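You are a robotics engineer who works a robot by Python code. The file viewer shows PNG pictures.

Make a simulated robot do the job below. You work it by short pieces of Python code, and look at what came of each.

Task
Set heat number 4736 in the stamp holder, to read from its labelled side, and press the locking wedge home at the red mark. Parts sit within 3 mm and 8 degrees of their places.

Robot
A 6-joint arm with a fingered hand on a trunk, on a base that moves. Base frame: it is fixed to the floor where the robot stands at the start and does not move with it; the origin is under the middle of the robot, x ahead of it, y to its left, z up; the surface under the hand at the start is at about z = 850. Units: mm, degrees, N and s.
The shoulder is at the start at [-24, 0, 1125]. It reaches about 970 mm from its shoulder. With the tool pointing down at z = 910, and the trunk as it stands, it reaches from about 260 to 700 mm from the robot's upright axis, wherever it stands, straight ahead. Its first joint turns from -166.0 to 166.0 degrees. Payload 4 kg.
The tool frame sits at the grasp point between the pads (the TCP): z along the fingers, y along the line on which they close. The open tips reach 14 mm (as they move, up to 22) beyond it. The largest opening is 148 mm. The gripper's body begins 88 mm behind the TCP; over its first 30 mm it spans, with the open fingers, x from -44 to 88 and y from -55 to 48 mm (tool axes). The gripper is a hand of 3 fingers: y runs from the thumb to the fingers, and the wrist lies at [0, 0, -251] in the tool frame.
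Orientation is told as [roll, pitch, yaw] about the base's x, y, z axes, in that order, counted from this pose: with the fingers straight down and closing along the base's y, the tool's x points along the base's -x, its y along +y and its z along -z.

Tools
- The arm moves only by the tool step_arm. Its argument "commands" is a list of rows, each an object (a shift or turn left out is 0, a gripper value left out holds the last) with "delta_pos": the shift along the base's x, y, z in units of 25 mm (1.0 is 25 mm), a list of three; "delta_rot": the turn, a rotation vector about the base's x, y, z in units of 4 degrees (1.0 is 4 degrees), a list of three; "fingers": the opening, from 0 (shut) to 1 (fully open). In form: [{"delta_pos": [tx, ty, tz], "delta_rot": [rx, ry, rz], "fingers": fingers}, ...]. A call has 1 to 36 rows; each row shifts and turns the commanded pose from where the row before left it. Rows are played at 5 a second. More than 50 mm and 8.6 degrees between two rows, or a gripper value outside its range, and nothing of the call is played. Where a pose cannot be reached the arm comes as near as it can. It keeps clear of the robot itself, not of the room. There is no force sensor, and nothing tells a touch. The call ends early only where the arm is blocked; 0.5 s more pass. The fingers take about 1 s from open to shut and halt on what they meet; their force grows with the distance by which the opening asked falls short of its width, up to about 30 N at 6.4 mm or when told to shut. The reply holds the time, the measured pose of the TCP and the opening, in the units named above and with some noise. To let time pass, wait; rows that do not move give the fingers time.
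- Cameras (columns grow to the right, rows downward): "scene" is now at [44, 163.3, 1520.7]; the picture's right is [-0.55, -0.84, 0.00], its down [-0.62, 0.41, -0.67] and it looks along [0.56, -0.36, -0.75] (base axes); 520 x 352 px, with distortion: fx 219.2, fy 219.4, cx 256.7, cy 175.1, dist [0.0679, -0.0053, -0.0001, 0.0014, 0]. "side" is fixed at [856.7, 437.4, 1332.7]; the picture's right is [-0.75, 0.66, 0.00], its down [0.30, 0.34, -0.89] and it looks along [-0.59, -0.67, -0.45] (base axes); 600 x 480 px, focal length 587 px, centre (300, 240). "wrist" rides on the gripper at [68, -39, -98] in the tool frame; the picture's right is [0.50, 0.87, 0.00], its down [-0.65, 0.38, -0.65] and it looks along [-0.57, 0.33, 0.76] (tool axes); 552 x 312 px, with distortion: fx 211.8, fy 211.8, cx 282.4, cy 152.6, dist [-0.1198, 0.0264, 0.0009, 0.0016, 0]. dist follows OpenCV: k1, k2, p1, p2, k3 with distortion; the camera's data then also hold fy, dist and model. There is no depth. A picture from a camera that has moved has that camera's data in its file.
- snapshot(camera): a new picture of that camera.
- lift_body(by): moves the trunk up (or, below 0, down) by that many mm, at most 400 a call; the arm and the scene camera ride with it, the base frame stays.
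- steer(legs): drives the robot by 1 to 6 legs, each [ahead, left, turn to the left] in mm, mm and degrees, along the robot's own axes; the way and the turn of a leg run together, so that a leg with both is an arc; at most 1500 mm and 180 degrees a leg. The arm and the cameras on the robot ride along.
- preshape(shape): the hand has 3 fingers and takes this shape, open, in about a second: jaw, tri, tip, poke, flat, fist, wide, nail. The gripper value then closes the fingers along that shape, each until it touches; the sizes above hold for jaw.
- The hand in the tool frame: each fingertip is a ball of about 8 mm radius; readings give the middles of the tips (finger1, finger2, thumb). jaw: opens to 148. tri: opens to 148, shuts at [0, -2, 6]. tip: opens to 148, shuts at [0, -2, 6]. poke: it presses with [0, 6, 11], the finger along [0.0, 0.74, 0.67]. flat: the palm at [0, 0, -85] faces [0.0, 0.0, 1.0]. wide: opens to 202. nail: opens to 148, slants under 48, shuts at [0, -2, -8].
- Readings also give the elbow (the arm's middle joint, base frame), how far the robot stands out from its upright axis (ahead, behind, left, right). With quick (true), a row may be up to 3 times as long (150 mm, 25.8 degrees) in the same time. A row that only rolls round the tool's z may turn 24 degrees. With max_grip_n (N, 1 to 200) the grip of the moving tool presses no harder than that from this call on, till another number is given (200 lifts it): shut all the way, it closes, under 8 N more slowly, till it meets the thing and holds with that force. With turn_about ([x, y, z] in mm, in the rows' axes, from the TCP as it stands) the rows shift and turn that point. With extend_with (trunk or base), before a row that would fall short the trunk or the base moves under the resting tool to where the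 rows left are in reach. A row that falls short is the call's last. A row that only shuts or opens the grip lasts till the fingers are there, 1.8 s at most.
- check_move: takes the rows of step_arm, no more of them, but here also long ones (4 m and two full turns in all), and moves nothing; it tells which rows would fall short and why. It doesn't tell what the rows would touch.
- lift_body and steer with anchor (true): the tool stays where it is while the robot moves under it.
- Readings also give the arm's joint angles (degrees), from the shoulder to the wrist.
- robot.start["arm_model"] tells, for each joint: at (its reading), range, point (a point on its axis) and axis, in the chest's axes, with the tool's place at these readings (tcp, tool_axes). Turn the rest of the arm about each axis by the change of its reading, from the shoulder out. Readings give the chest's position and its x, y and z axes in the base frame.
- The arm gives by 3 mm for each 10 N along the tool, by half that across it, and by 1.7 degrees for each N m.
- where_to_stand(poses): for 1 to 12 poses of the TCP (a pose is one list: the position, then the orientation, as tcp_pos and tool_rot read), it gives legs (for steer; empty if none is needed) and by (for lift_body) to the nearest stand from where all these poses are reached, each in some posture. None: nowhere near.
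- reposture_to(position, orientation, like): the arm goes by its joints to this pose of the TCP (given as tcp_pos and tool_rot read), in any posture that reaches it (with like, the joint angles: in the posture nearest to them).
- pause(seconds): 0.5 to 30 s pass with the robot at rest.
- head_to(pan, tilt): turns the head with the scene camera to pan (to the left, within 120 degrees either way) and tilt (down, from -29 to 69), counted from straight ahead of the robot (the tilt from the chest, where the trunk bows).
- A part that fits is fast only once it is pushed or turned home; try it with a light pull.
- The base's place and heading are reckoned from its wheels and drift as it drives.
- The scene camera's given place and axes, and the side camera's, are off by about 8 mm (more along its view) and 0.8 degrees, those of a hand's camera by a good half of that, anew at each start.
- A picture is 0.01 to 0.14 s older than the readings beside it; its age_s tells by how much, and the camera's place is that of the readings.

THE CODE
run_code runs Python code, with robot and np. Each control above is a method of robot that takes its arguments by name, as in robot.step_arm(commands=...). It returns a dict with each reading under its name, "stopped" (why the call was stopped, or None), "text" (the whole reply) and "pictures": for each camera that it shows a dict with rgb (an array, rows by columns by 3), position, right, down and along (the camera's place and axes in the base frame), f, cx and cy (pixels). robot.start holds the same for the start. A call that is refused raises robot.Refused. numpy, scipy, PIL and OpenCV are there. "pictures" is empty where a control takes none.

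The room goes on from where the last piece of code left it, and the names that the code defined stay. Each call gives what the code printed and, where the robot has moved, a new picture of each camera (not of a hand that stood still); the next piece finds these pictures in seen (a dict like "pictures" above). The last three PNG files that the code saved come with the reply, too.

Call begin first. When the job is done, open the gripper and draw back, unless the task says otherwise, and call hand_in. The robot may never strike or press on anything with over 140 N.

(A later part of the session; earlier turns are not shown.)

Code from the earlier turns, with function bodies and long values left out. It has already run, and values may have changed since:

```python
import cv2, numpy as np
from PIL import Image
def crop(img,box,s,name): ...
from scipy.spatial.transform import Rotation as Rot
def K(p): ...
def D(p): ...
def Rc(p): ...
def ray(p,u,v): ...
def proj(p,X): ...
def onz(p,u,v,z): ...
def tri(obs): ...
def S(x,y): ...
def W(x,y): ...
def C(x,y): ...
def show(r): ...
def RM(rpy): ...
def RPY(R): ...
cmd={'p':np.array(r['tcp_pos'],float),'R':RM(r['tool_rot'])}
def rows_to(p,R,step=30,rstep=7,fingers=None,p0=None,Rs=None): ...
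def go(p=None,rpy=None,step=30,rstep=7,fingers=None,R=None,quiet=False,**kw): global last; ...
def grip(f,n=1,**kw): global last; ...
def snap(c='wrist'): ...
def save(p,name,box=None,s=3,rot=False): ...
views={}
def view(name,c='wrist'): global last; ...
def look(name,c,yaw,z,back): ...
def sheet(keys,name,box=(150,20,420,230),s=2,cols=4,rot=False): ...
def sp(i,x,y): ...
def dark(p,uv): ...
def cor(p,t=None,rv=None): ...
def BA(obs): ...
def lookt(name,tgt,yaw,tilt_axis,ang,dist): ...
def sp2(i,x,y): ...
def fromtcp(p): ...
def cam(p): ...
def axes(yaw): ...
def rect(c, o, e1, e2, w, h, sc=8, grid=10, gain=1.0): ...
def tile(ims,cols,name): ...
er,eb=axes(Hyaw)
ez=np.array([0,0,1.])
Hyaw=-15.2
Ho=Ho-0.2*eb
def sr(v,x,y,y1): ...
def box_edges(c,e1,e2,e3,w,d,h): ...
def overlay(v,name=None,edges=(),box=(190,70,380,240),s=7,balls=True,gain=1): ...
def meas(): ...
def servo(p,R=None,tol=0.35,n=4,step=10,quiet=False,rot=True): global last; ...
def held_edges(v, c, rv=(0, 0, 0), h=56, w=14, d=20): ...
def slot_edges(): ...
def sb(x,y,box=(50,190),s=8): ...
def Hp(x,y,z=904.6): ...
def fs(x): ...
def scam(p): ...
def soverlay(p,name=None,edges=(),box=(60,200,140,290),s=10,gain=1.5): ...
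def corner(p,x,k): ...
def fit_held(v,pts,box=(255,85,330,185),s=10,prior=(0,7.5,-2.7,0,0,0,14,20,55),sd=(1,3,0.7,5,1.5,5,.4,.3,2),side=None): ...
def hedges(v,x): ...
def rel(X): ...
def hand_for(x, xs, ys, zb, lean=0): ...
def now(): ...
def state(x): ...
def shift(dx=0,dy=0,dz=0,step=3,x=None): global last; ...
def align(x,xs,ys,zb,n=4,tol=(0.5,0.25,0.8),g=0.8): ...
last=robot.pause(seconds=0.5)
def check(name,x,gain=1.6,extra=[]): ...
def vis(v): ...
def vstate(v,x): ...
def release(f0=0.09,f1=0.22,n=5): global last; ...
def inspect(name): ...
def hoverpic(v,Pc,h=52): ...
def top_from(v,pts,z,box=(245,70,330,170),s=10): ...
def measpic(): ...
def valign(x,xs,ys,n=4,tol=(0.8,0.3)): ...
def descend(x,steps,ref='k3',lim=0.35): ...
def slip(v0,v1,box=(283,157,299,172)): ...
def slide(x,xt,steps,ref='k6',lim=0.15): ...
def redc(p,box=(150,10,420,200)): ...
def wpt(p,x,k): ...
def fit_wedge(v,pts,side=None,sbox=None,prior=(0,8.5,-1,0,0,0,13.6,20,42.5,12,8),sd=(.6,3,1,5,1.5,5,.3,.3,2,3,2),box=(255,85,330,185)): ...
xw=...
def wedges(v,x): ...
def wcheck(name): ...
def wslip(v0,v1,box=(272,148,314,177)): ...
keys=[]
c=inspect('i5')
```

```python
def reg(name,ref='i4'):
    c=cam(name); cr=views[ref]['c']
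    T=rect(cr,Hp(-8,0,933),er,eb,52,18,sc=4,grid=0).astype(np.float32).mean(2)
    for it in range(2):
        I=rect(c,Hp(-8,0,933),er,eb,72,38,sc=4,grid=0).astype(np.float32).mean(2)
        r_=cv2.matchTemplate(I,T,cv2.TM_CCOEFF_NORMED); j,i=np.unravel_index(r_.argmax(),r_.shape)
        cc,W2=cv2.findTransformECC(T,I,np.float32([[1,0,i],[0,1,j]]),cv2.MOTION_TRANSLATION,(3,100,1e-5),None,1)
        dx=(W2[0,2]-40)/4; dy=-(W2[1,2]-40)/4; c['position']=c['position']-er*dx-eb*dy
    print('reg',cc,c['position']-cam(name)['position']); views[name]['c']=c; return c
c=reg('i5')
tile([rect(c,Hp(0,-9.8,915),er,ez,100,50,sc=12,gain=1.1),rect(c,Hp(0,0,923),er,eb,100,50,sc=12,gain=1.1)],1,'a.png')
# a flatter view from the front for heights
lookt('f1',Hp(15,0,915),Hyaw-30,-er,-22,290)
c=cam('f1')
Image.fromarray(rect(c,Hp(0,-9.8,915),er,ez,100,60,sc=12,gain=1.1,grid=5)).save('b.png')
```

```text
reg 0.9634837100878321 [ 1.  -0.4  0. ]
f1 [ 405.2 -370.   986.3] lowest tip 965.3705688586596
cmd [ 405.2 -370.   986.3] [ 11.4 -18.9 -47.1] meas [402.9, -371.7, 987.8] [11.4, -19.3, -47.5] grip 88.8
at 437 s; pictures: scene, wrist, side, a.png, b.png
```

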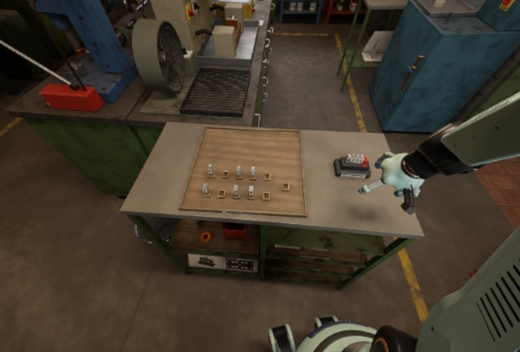

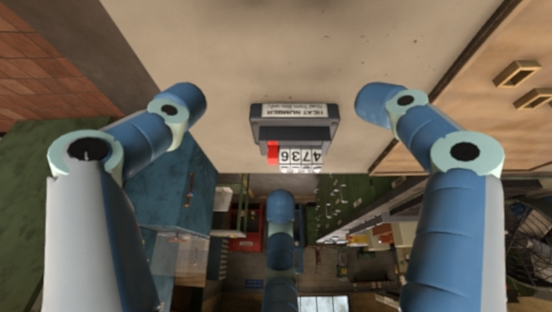

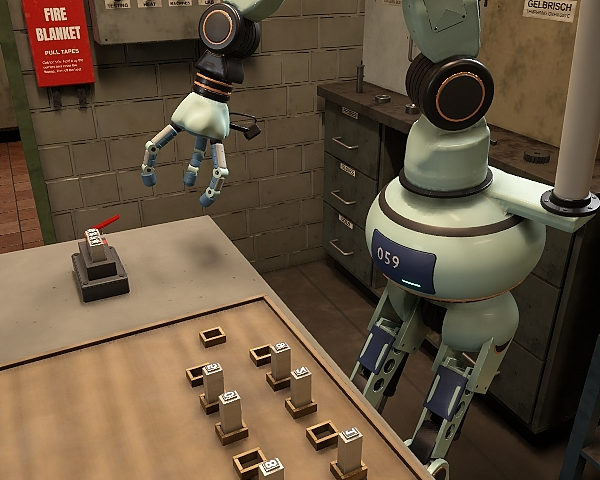

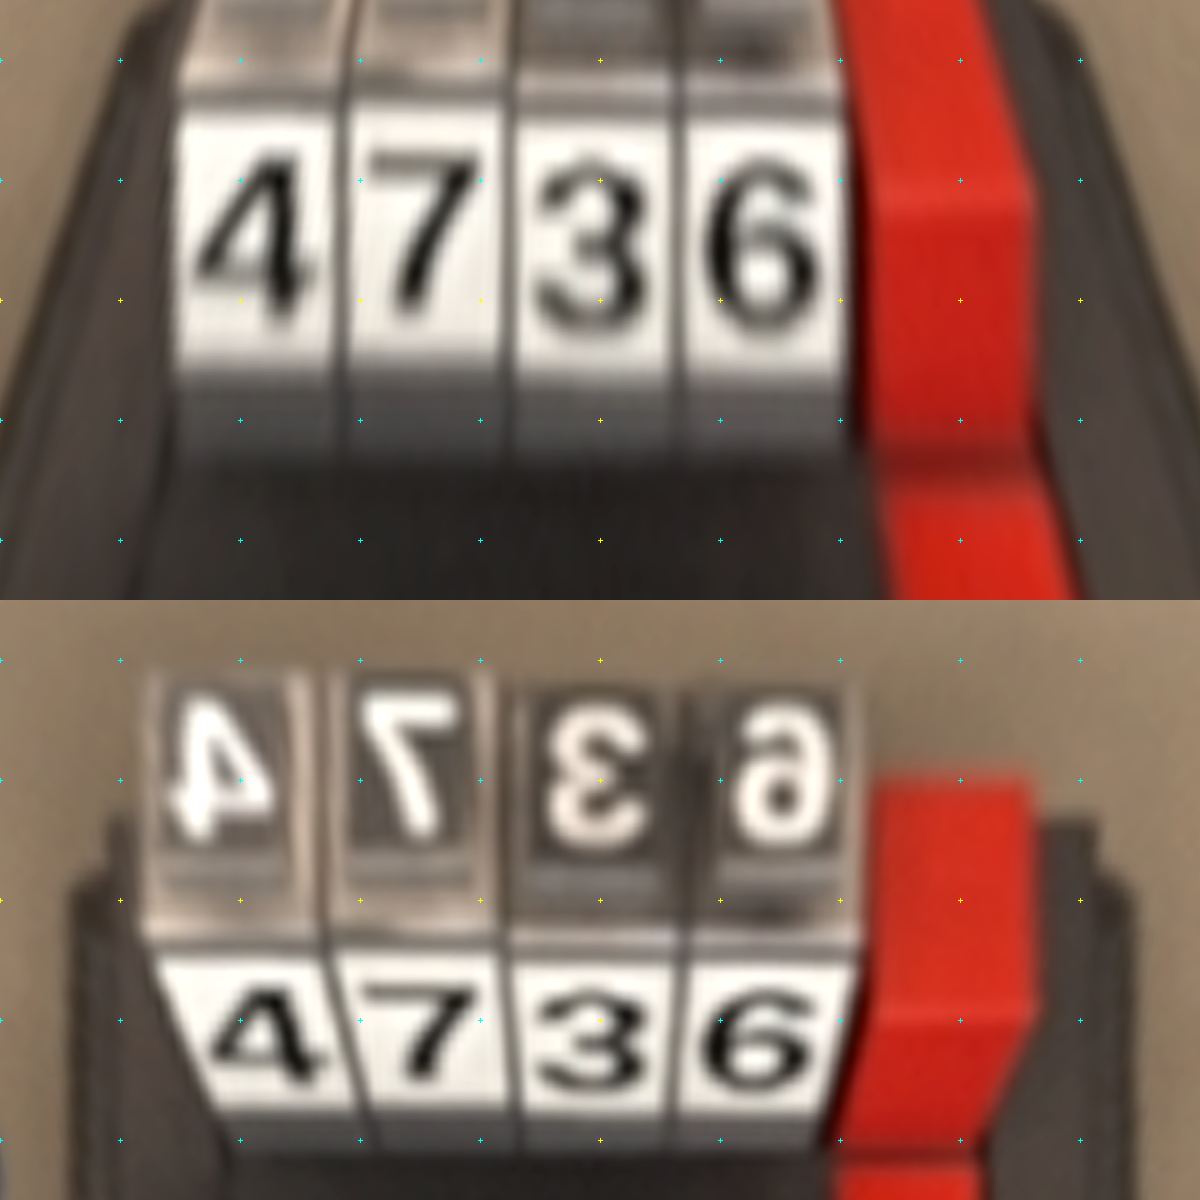

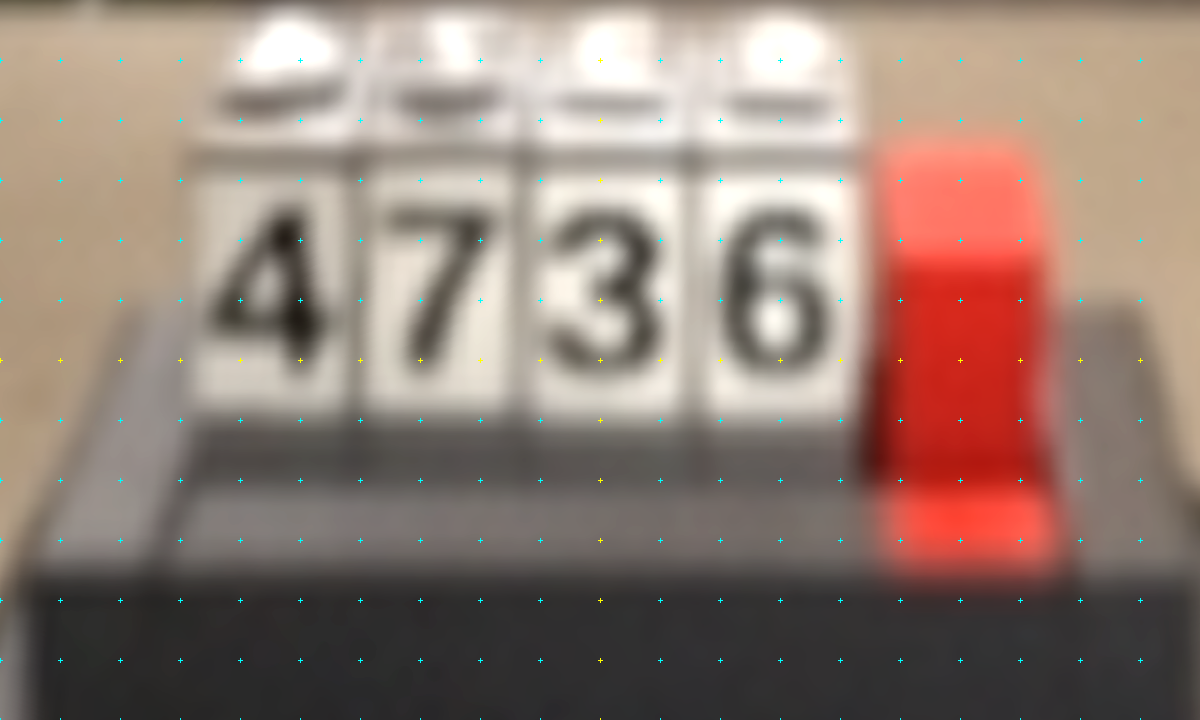

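```python
go(Ho+er*40+ez*85,[0,0,Hyaw])
r=robot.preshape(shape='poke'); last=r; print(r['text'])
view('p0')
soverlay(snap('side'),'b.png',(),box=(30,130,150,290),s=6);
```

```text
cmd [ 543.8 -433.1  989.6] [  0.    0.  -15.2] meas [541.8, -434.8, 989.9] [-0.1, -0.2, -15.3] grip 88.8
clock: 440.7
tcp_pos: [541.5, -434.5, 990.1]
tool_rot: [-0.2, -0.4, -15.4]
grip_width: 0.0
shape: poke
fingertips: [[15.4, 7.3, -29.7], [-15.2, 8.4, -29.5], [-0.1, 4.0, 4.6]]
joint angles: [28.9, 35.8, 0.0, 76.8, 4.1, 60.4, -105.3]
elbow: [264.9, -272.5, 1373.4]
trunk travel left (down, up): [-275.0, 42.0]
robot x, y, heading: [35.0, -151.4, 0.1]
stands out: [585.0, 278.0, 346.0, 337.0]
chest position: [-20.2, -151.2, 1129.9]
chest axes: [[0.9912, -0.0003, -0.1322], [0.0003, 1.0, 0.0], [0.1322, 0.0, 0.9912]]
head pan, tilt: [-10.0, 52.0]
at 441 s; pictures: scene, wrist, side, b.png
```

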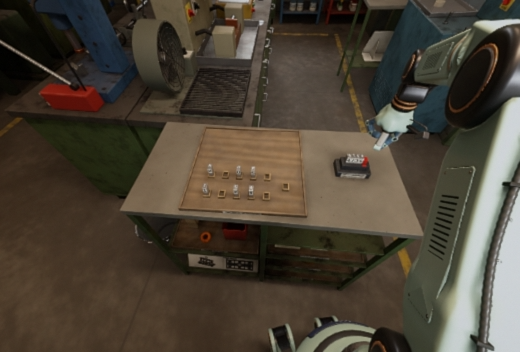

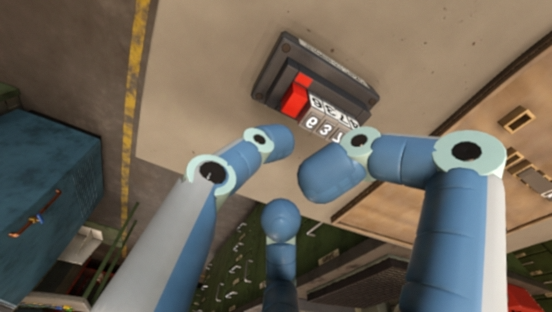

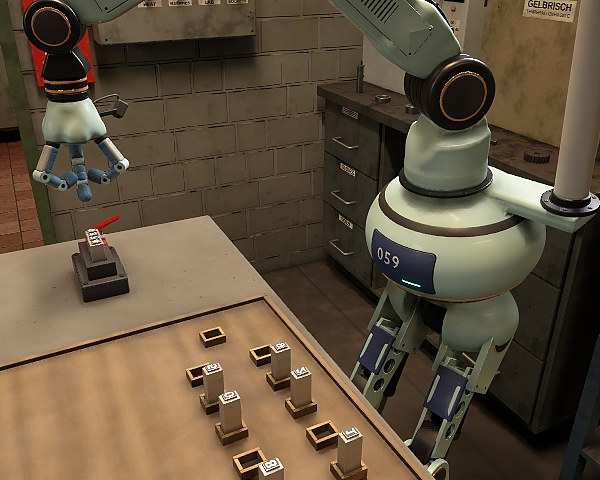

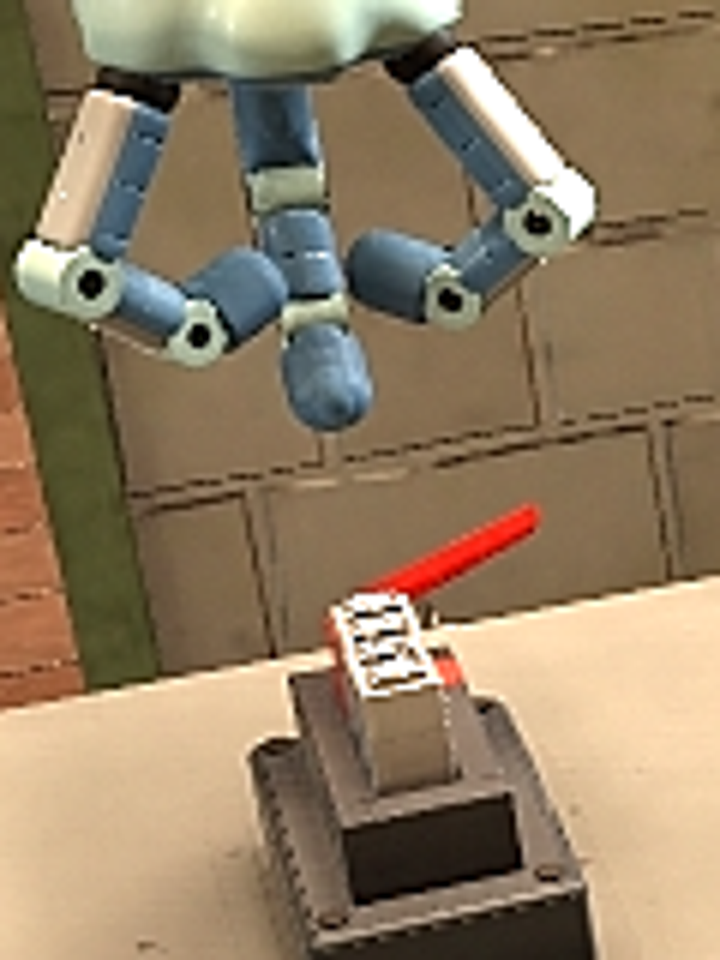

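```python
Rp=Rot.from_rotvec(-eb*18,degrees=True).as_matrix()@RM([0,0,Hyaw]); tipT=np.array([0,4.2,4.6])
go(Hp(31,0.3,975)-Rp@tipT,R=Rp)
go(Hp(31,0.3,923.1+8+6)-Rp@tipT,R=Rp,step=5)
view('p1'); print(last['fingertips'])
def tippos(): p=now(); return rel(p['tcp']+RM(p['rpy'])@np.array(last['fingertips'][2]))
print(tippos())
def ppic(k):
    return overlay(k,None,box_edges(Hp(29.4,0,923.1),er,eb,ez,13.6,20,18)[:4],box=(230,80,350,190),s=7,gain=1.2)
Image.fromarray(ppic('p1')).save('a.png')
soverlay(snap('side'),'b.png',(),box=(45,180,145,290),s=8);
```

```text
cmd [ 545.8 -427.   980.7] [-18.    0.  -15.2] meas [543.5, -428.5, 980.7] [-17.8, -0.4, -15.2] grip 0.0
cmd [ 545.8 -427.   942.8] [-18.    0.  -15.2] meas [544.1, -428.9, 943.0] [-17.8, -0.2, -15.4] grip 0.0
[[16.5, 9.1, -32.0], [-17.4, 9.9, -31.9], [-0.3, 0.3, 5.7]]
[37.3 -0.5 33.3]
at 445 s; pictures: scene, wrist, side, a.png, b.png
```

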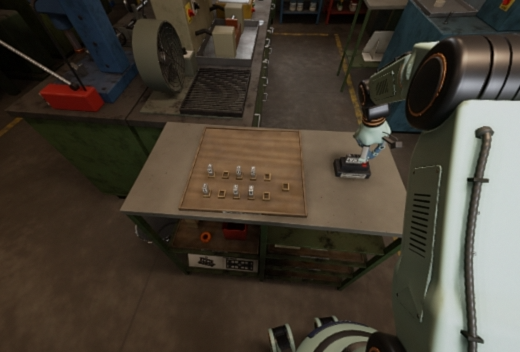

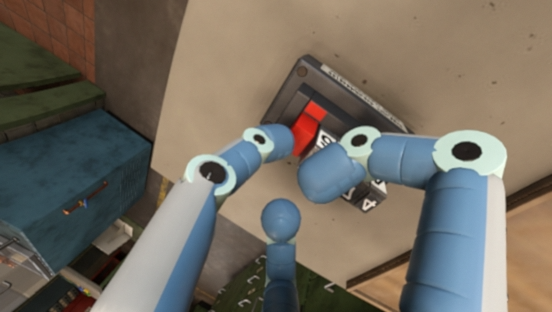

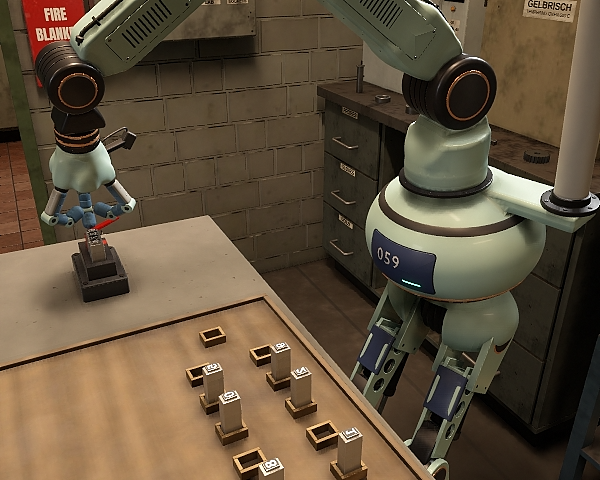

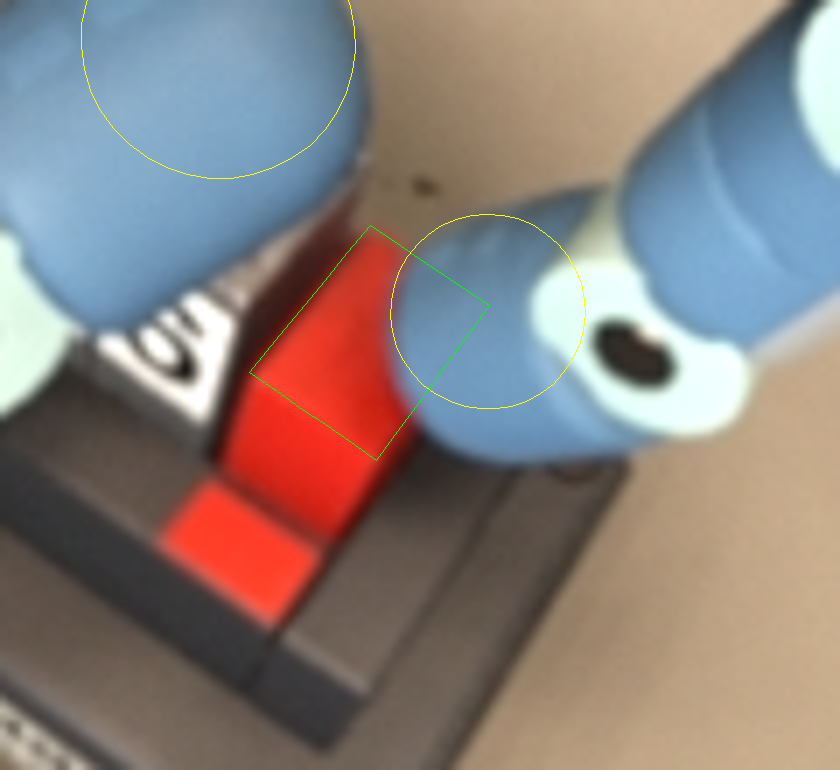

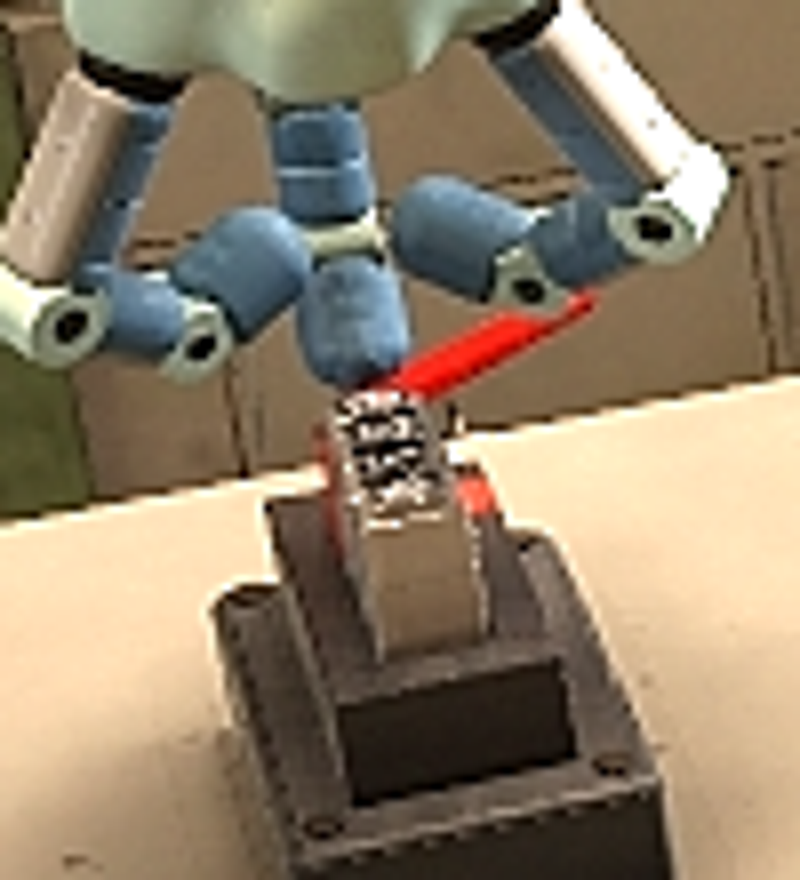

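```python
shift(dx=-6,dy=0.3,step=2); print(tippos(),rel(cmd['p']))
ks=[]
for i,dz in enumerate((3,2.5,2.5)):
    shift(dz=-dz,step=1.5); k='q%d'%i; view(k); ks.append(k); print('tip',tippos(),'cmd',rel(cmd['p']),'tcp',rel(now()['tcp']),last['fingertips'][2],last['tool_rot'])
tile([ppic(k) for k in ks],2,'a.png')
soverlay(snap('side'),'b.png',(),box=(45,180,145,290),s=8);
```

```text
[29.7 -0.3 33. ] [27.6  0.6 38.2]
tip [31.3 -0.3 30. ] cmd [27.6  0.6 35.2] tcp [29.8 -0.6 35.5] [-0.3, 0.3, 5.7] [-17.8, -0.2, -15.4]
tip [30.2  0.9 28.1] cmd [27.6  0.6 32.7] tcp [28.8  0.6 33.6] [-0.3, 0.3, 5.7] [-17.8, -0.2, -15.4]
tip [30.4  1.  27.8] cmd [27.6  0.6 30.2] tcp [29.   0.6 33.3] [-0.3, 0.3, 5.7] [-17.9, -0.4, -15.3]
at 451 s; pictures: scene, wrist, side, a.png, b.png
```

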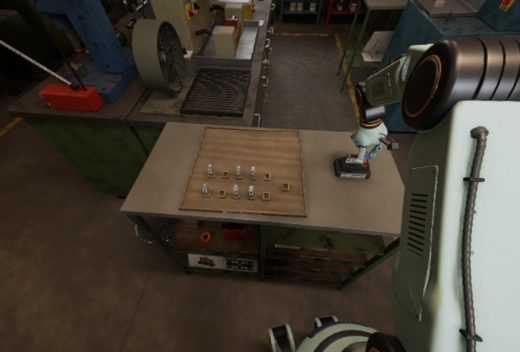

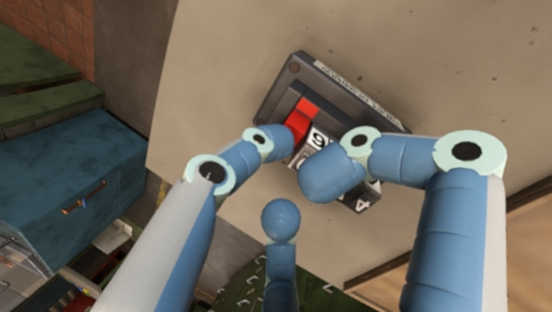

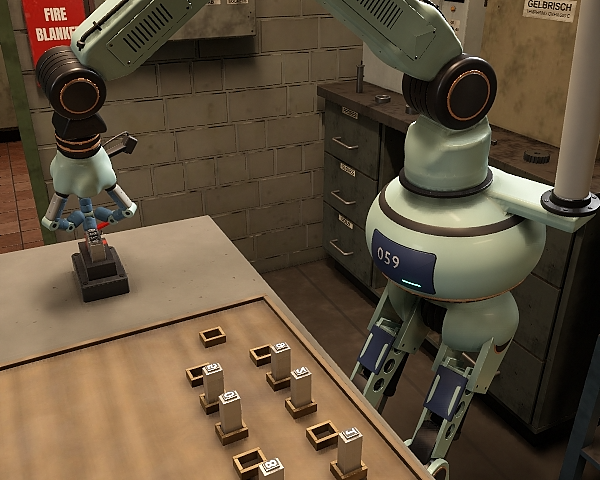

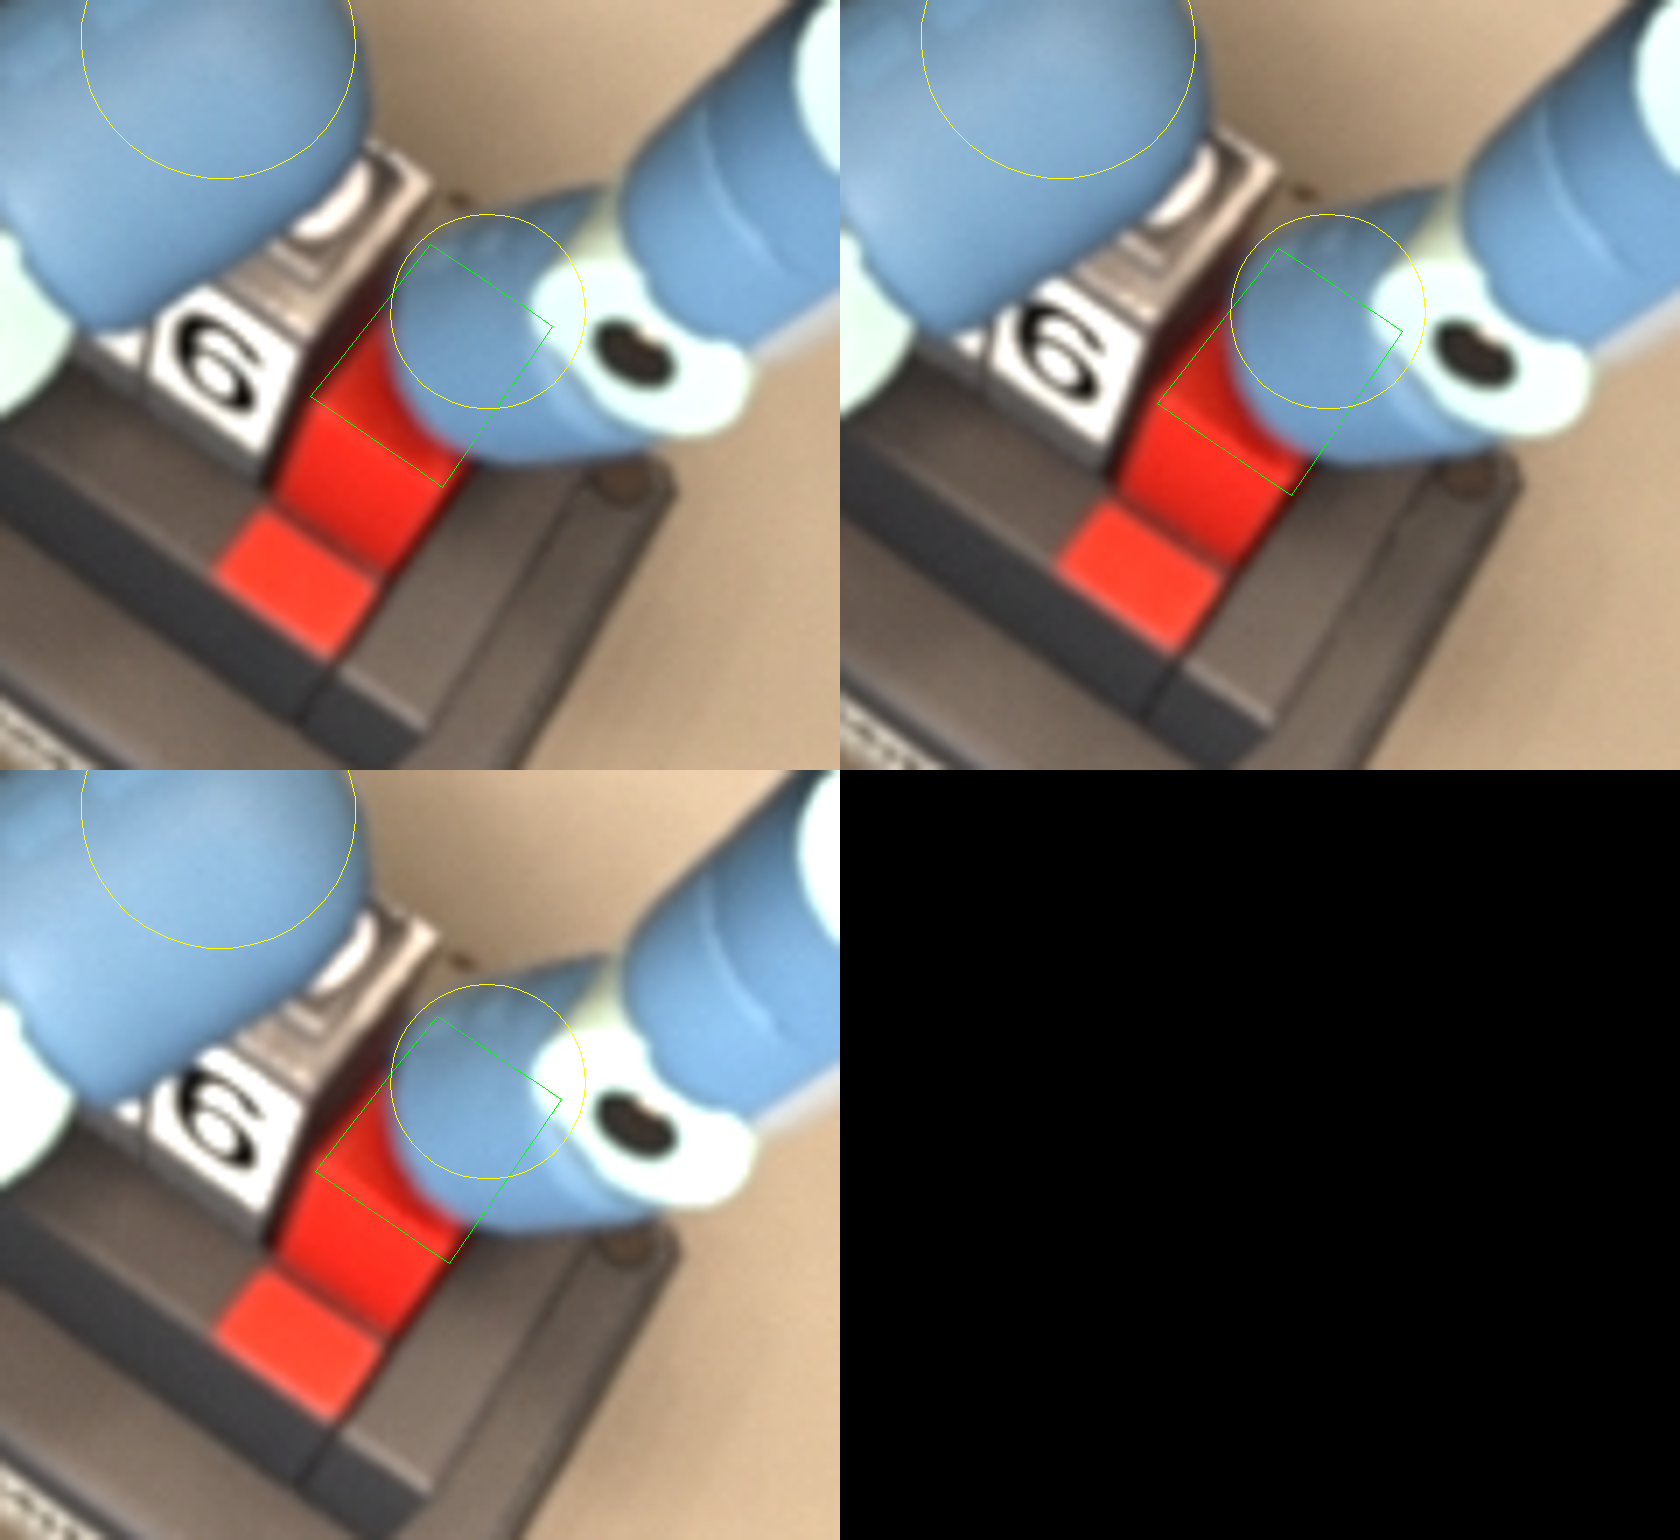

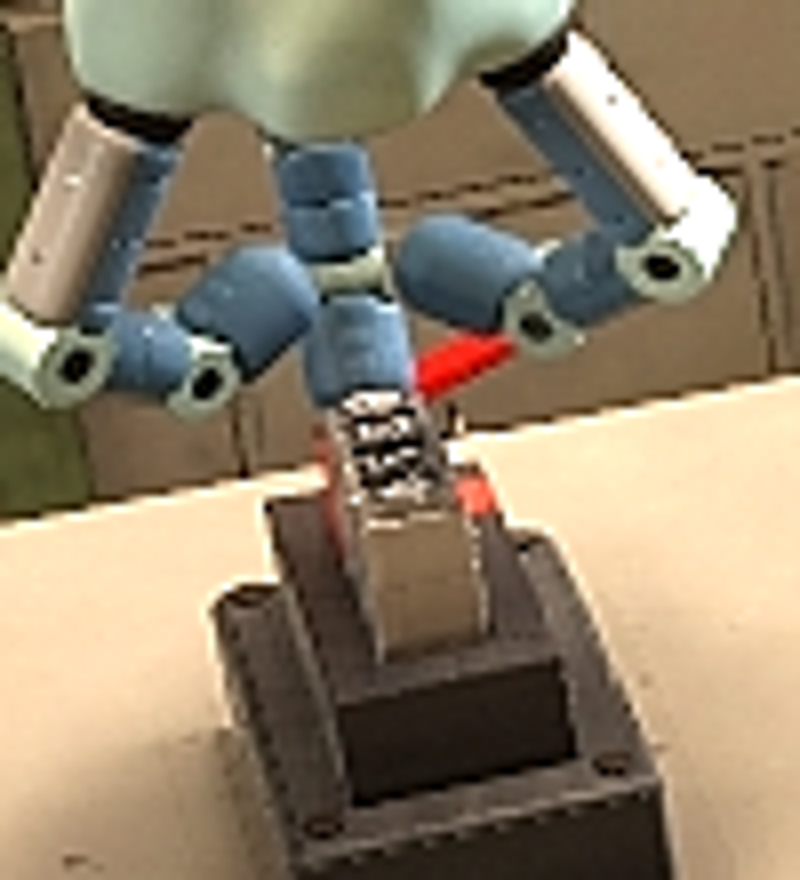

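```python
ks=[]
for i,dz in enumerate((2,2,2,2,1.5)):
    shift(dx=-0.2,dz=-dz,step=1); k='r%d'%i; view(k); ks.append(k); t=tippos(); lag=rel(now()['tcp'])[2]-rel(cmd['p'])[2]
    print('tip',t,'cmd',rel(cmd['p']),'lag',round(lag,1),last['fingertips'][2],last['tool_rot'])
    if abs(t[0]-30.4)>3.5 or abs(t[1])>4 or lag>11: break
robot.pause(seconds=1)
tile([ppic(k) for k in (ks[0],ks[-1])],2,'a.png')
soverlay(snap('side'),'b.png',(),box=(45,180,145,290),s=8);
```

```text
tip [29.9  1.  28.3] cmd [27.4  0.6 28.2] lag 5.6 [-0.3, 0.3, 5.7] [-18.0, -0.6, -15.2]
tip [30.   0.9 28. ] cmd [27.2  0.6 26.2] lag 7.3 [-0.3, 0.3, 5.7] [-18.0, -0.6, -15.2]
tip [30.3 -1.4 27.6] cmd [27.   0.6 24.2] lag 8.9 [-0.3, 0.3, 5.7] [-18.4, -0.4, -15.2]
tip [31.1 -0.8 26.3] cmd [26.8  0.6 22.2] lag 9.8 [-0.9, -0.1, 6.0] [-18.5, -0.4, -15.0]
tip [31.3  1.4 28.5] cmd [26.6  0.6 20.7] lag 13.7 [0.5, -0.1, 6.3] [-18.6, -0.5, -15.1]
at 461 s; pictures: scene, wrist, side, a.png, b.png
```

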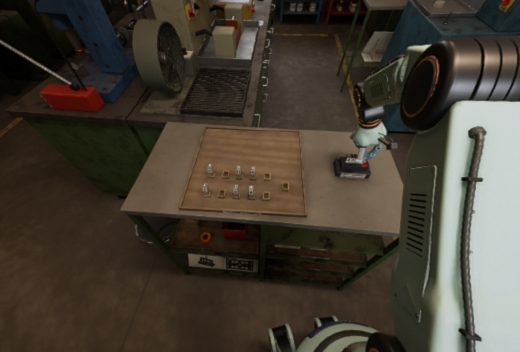

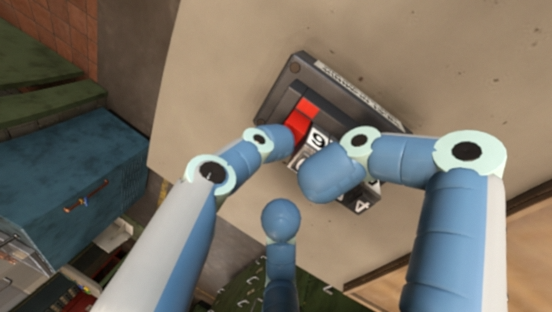

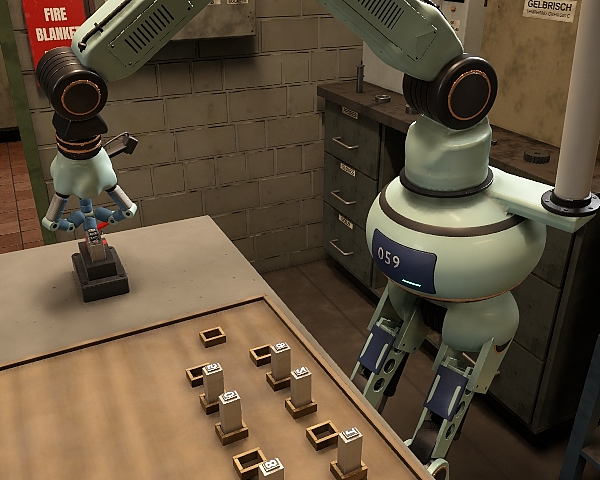

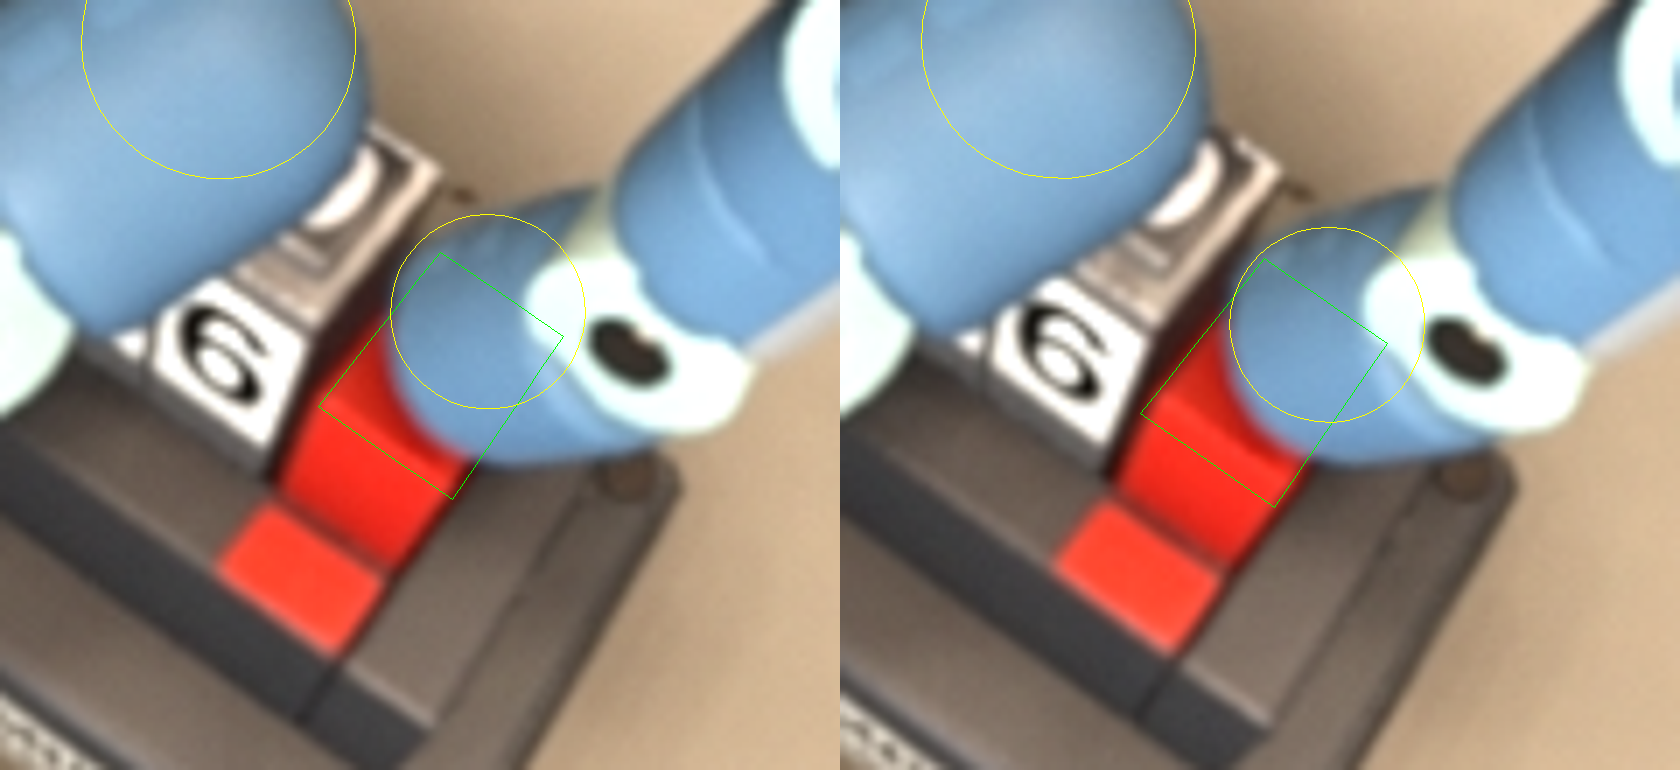

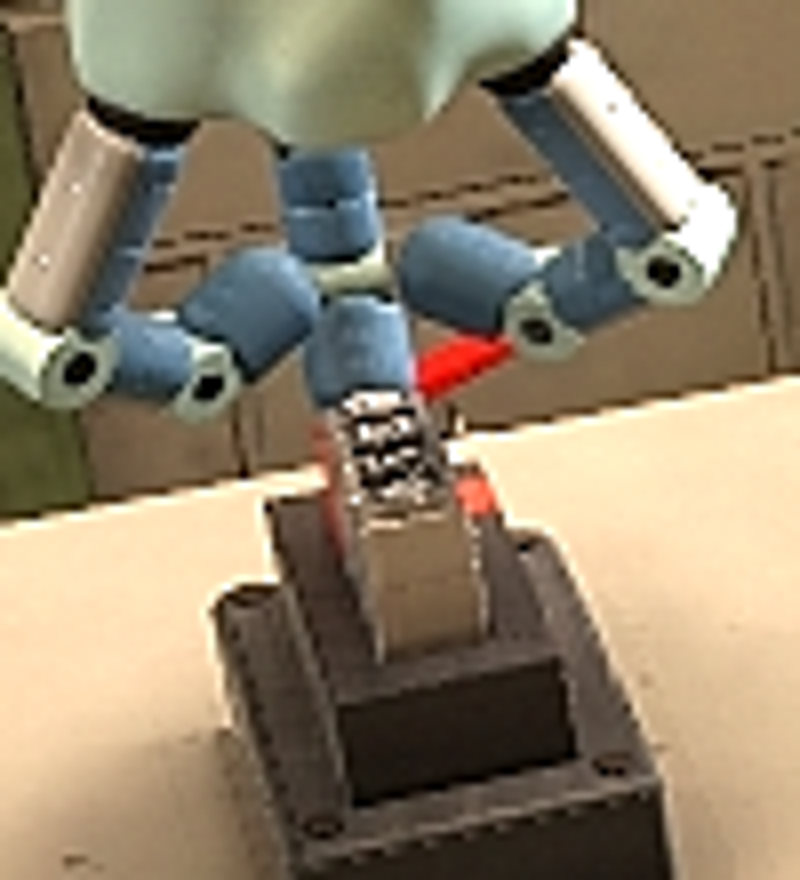

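```python
shift(dx=1,dz=14,step=2); go(cmd['p']+ez*45+er*5,step=8)
go(Ho+er*36+ez*85,[0,0,Hyaw])
last=robot.preshape(shape='tip'); grip(0.21)
go(Ho+er*34.0+eb*0.8+ez*45,step=8)
go(Ho+er*34.0+eb*0.8+ez*19,step=3)
view('w0'); print(rel(now()['tcp']))
grip(0,max_grip_n=3); view('w1')
tile([overlay(k,None,(),box=(240,90,350,195),s=7,balls=False,gain=1.3) for k in ('w0','w1')],2,'a.png')
```

```text
cmd [ 546.3 -426.1  984.3] [-18.    0.  -15.2] meas [545.7, -427.8, 984.9] [-18.1, -0.1, -15.2] grip 0.0
cmd [ 544.8 -429.2  989.6] [  0.    0.  -15.2] meas [542.9, -429.7, 989.9] [-0.2, -0.1, -15.2] grip 0.0
grip 0.21 29.4 [[19.5, 11.3, 5.4], [-19.4, 11.2, 5.9], [-0.2, -24.2, 6.0]] [542.9, -429.8, 990.0] [-0.3, -0.1, -15.2]
cmd [ 546.1 -427.5  949.6] [  0.    0.  -15.2] meas [545.3, -428.7, 949.1] [-0.3, -0.1, -15.2] grip 29.3
cmd [ 546.1 -427.5  923.6] [  0.    0.  -15.2] meas [545.0, -429.2, 922.2] [-0.3, -0.1, -15.2] grip 29.3
[36.   0.3 17.8]
grip 0 9.5 [[15.9, 9.3, 6.1], [-15.3, 9.5, 5.1], [-0.1, -7.8, 6.1]] [545.0, -429.4, 922.3] [-0.3, -0.1, -15.2]
at 477 s; pictures: scene, wrist, side, a.png
```

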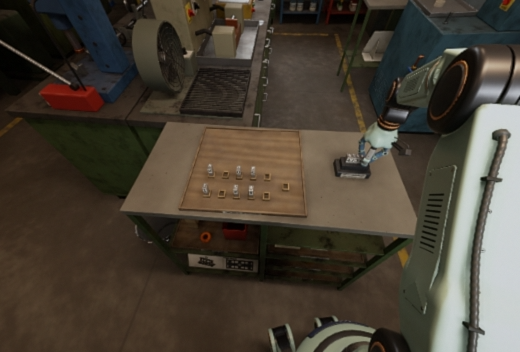

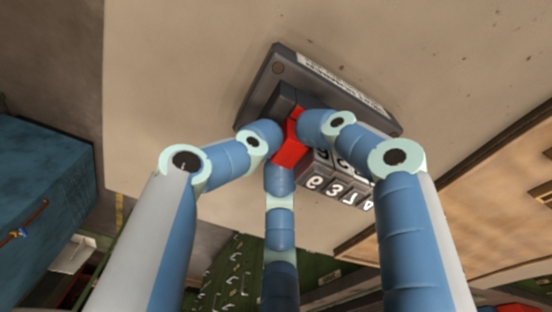

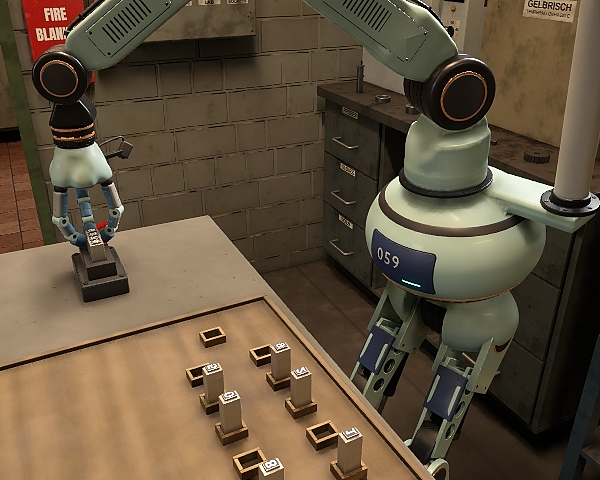

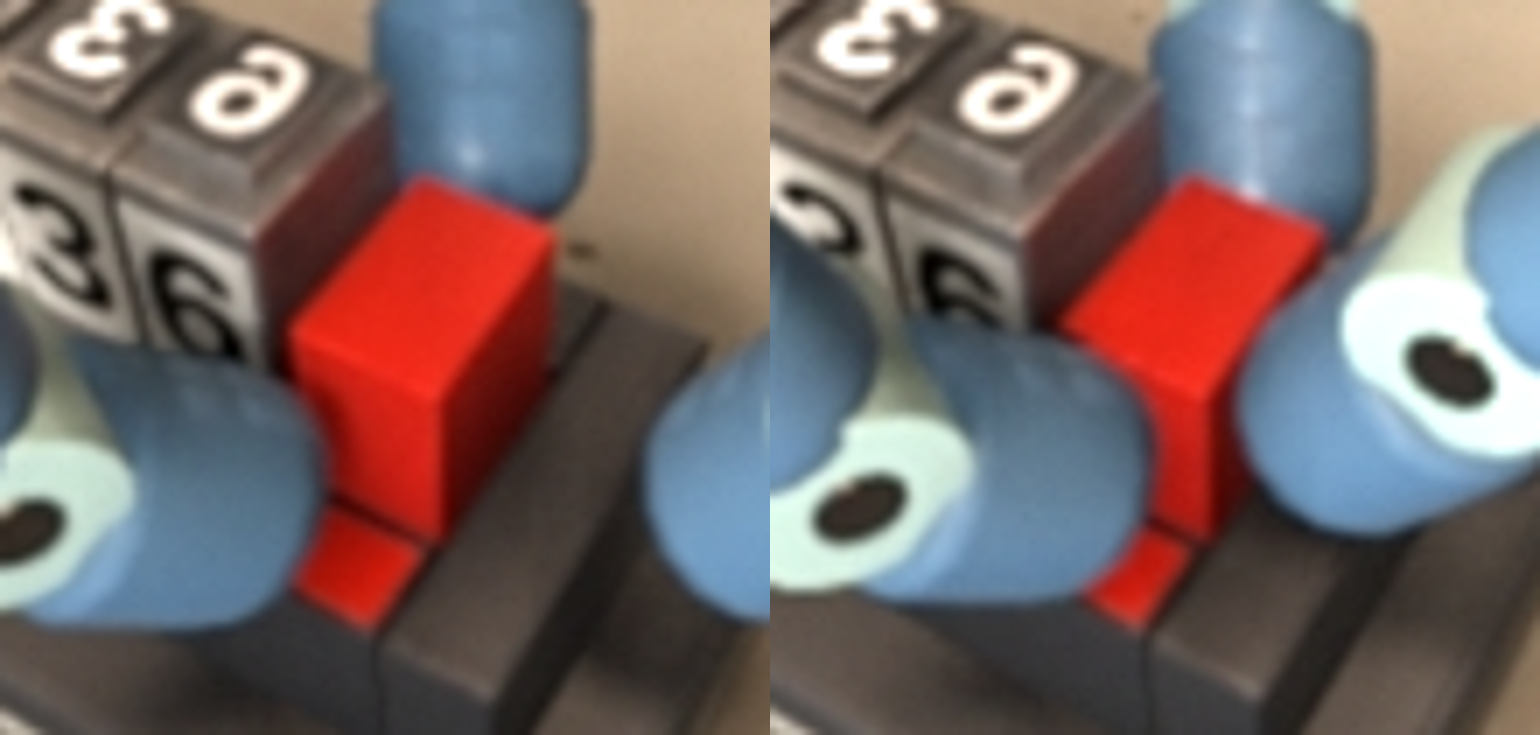

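```python
ks=['w1']
for i in range(3):
    shift(dz=1.7,step=1); k='w%d'%(i+2); view(k); ks.append(k); print(rel(cmd['p']),rel(now()['tcp']),last['fingertips'],wslip('w1',k,box=(272,158,296,174)),slip('w1',k,box=(305,173,325,190)))
tile([overlay(k,None,(),box=(240,90,350,195),s=7,balls=False,gain=1.3) for k in ks],2,'a.png')
```

```text
[34.   0.8 20.7] [33.5 -1.  22.3] [[15.9, 9.3, 6.1], [-15.3, 9.5, 5.1], [0.1, -7.1, 5.4]] ([0.72, 0.36], 0.99) lost
[34.   0.8 22.4] [35.7 -0.4 23.2] [[15.9, 9.3, 6.1], [-15.3, 9.5, 5.1], [0.1, -7.1, 5.4]] ([1.72, 0.55], 0.99) ([-13.26, -37.87], 0.38)
[34.   0.8 24.1] [35.4 -0.4 23.4] [[15.9, 9.3, 6.1], [-15.3, 9.5, 5.1], [0.1, -7.1, 5.4]] ([1.69, 0.54], 0.99) lost
at 482 s; pictures: scene, wrist, side, a.png
```

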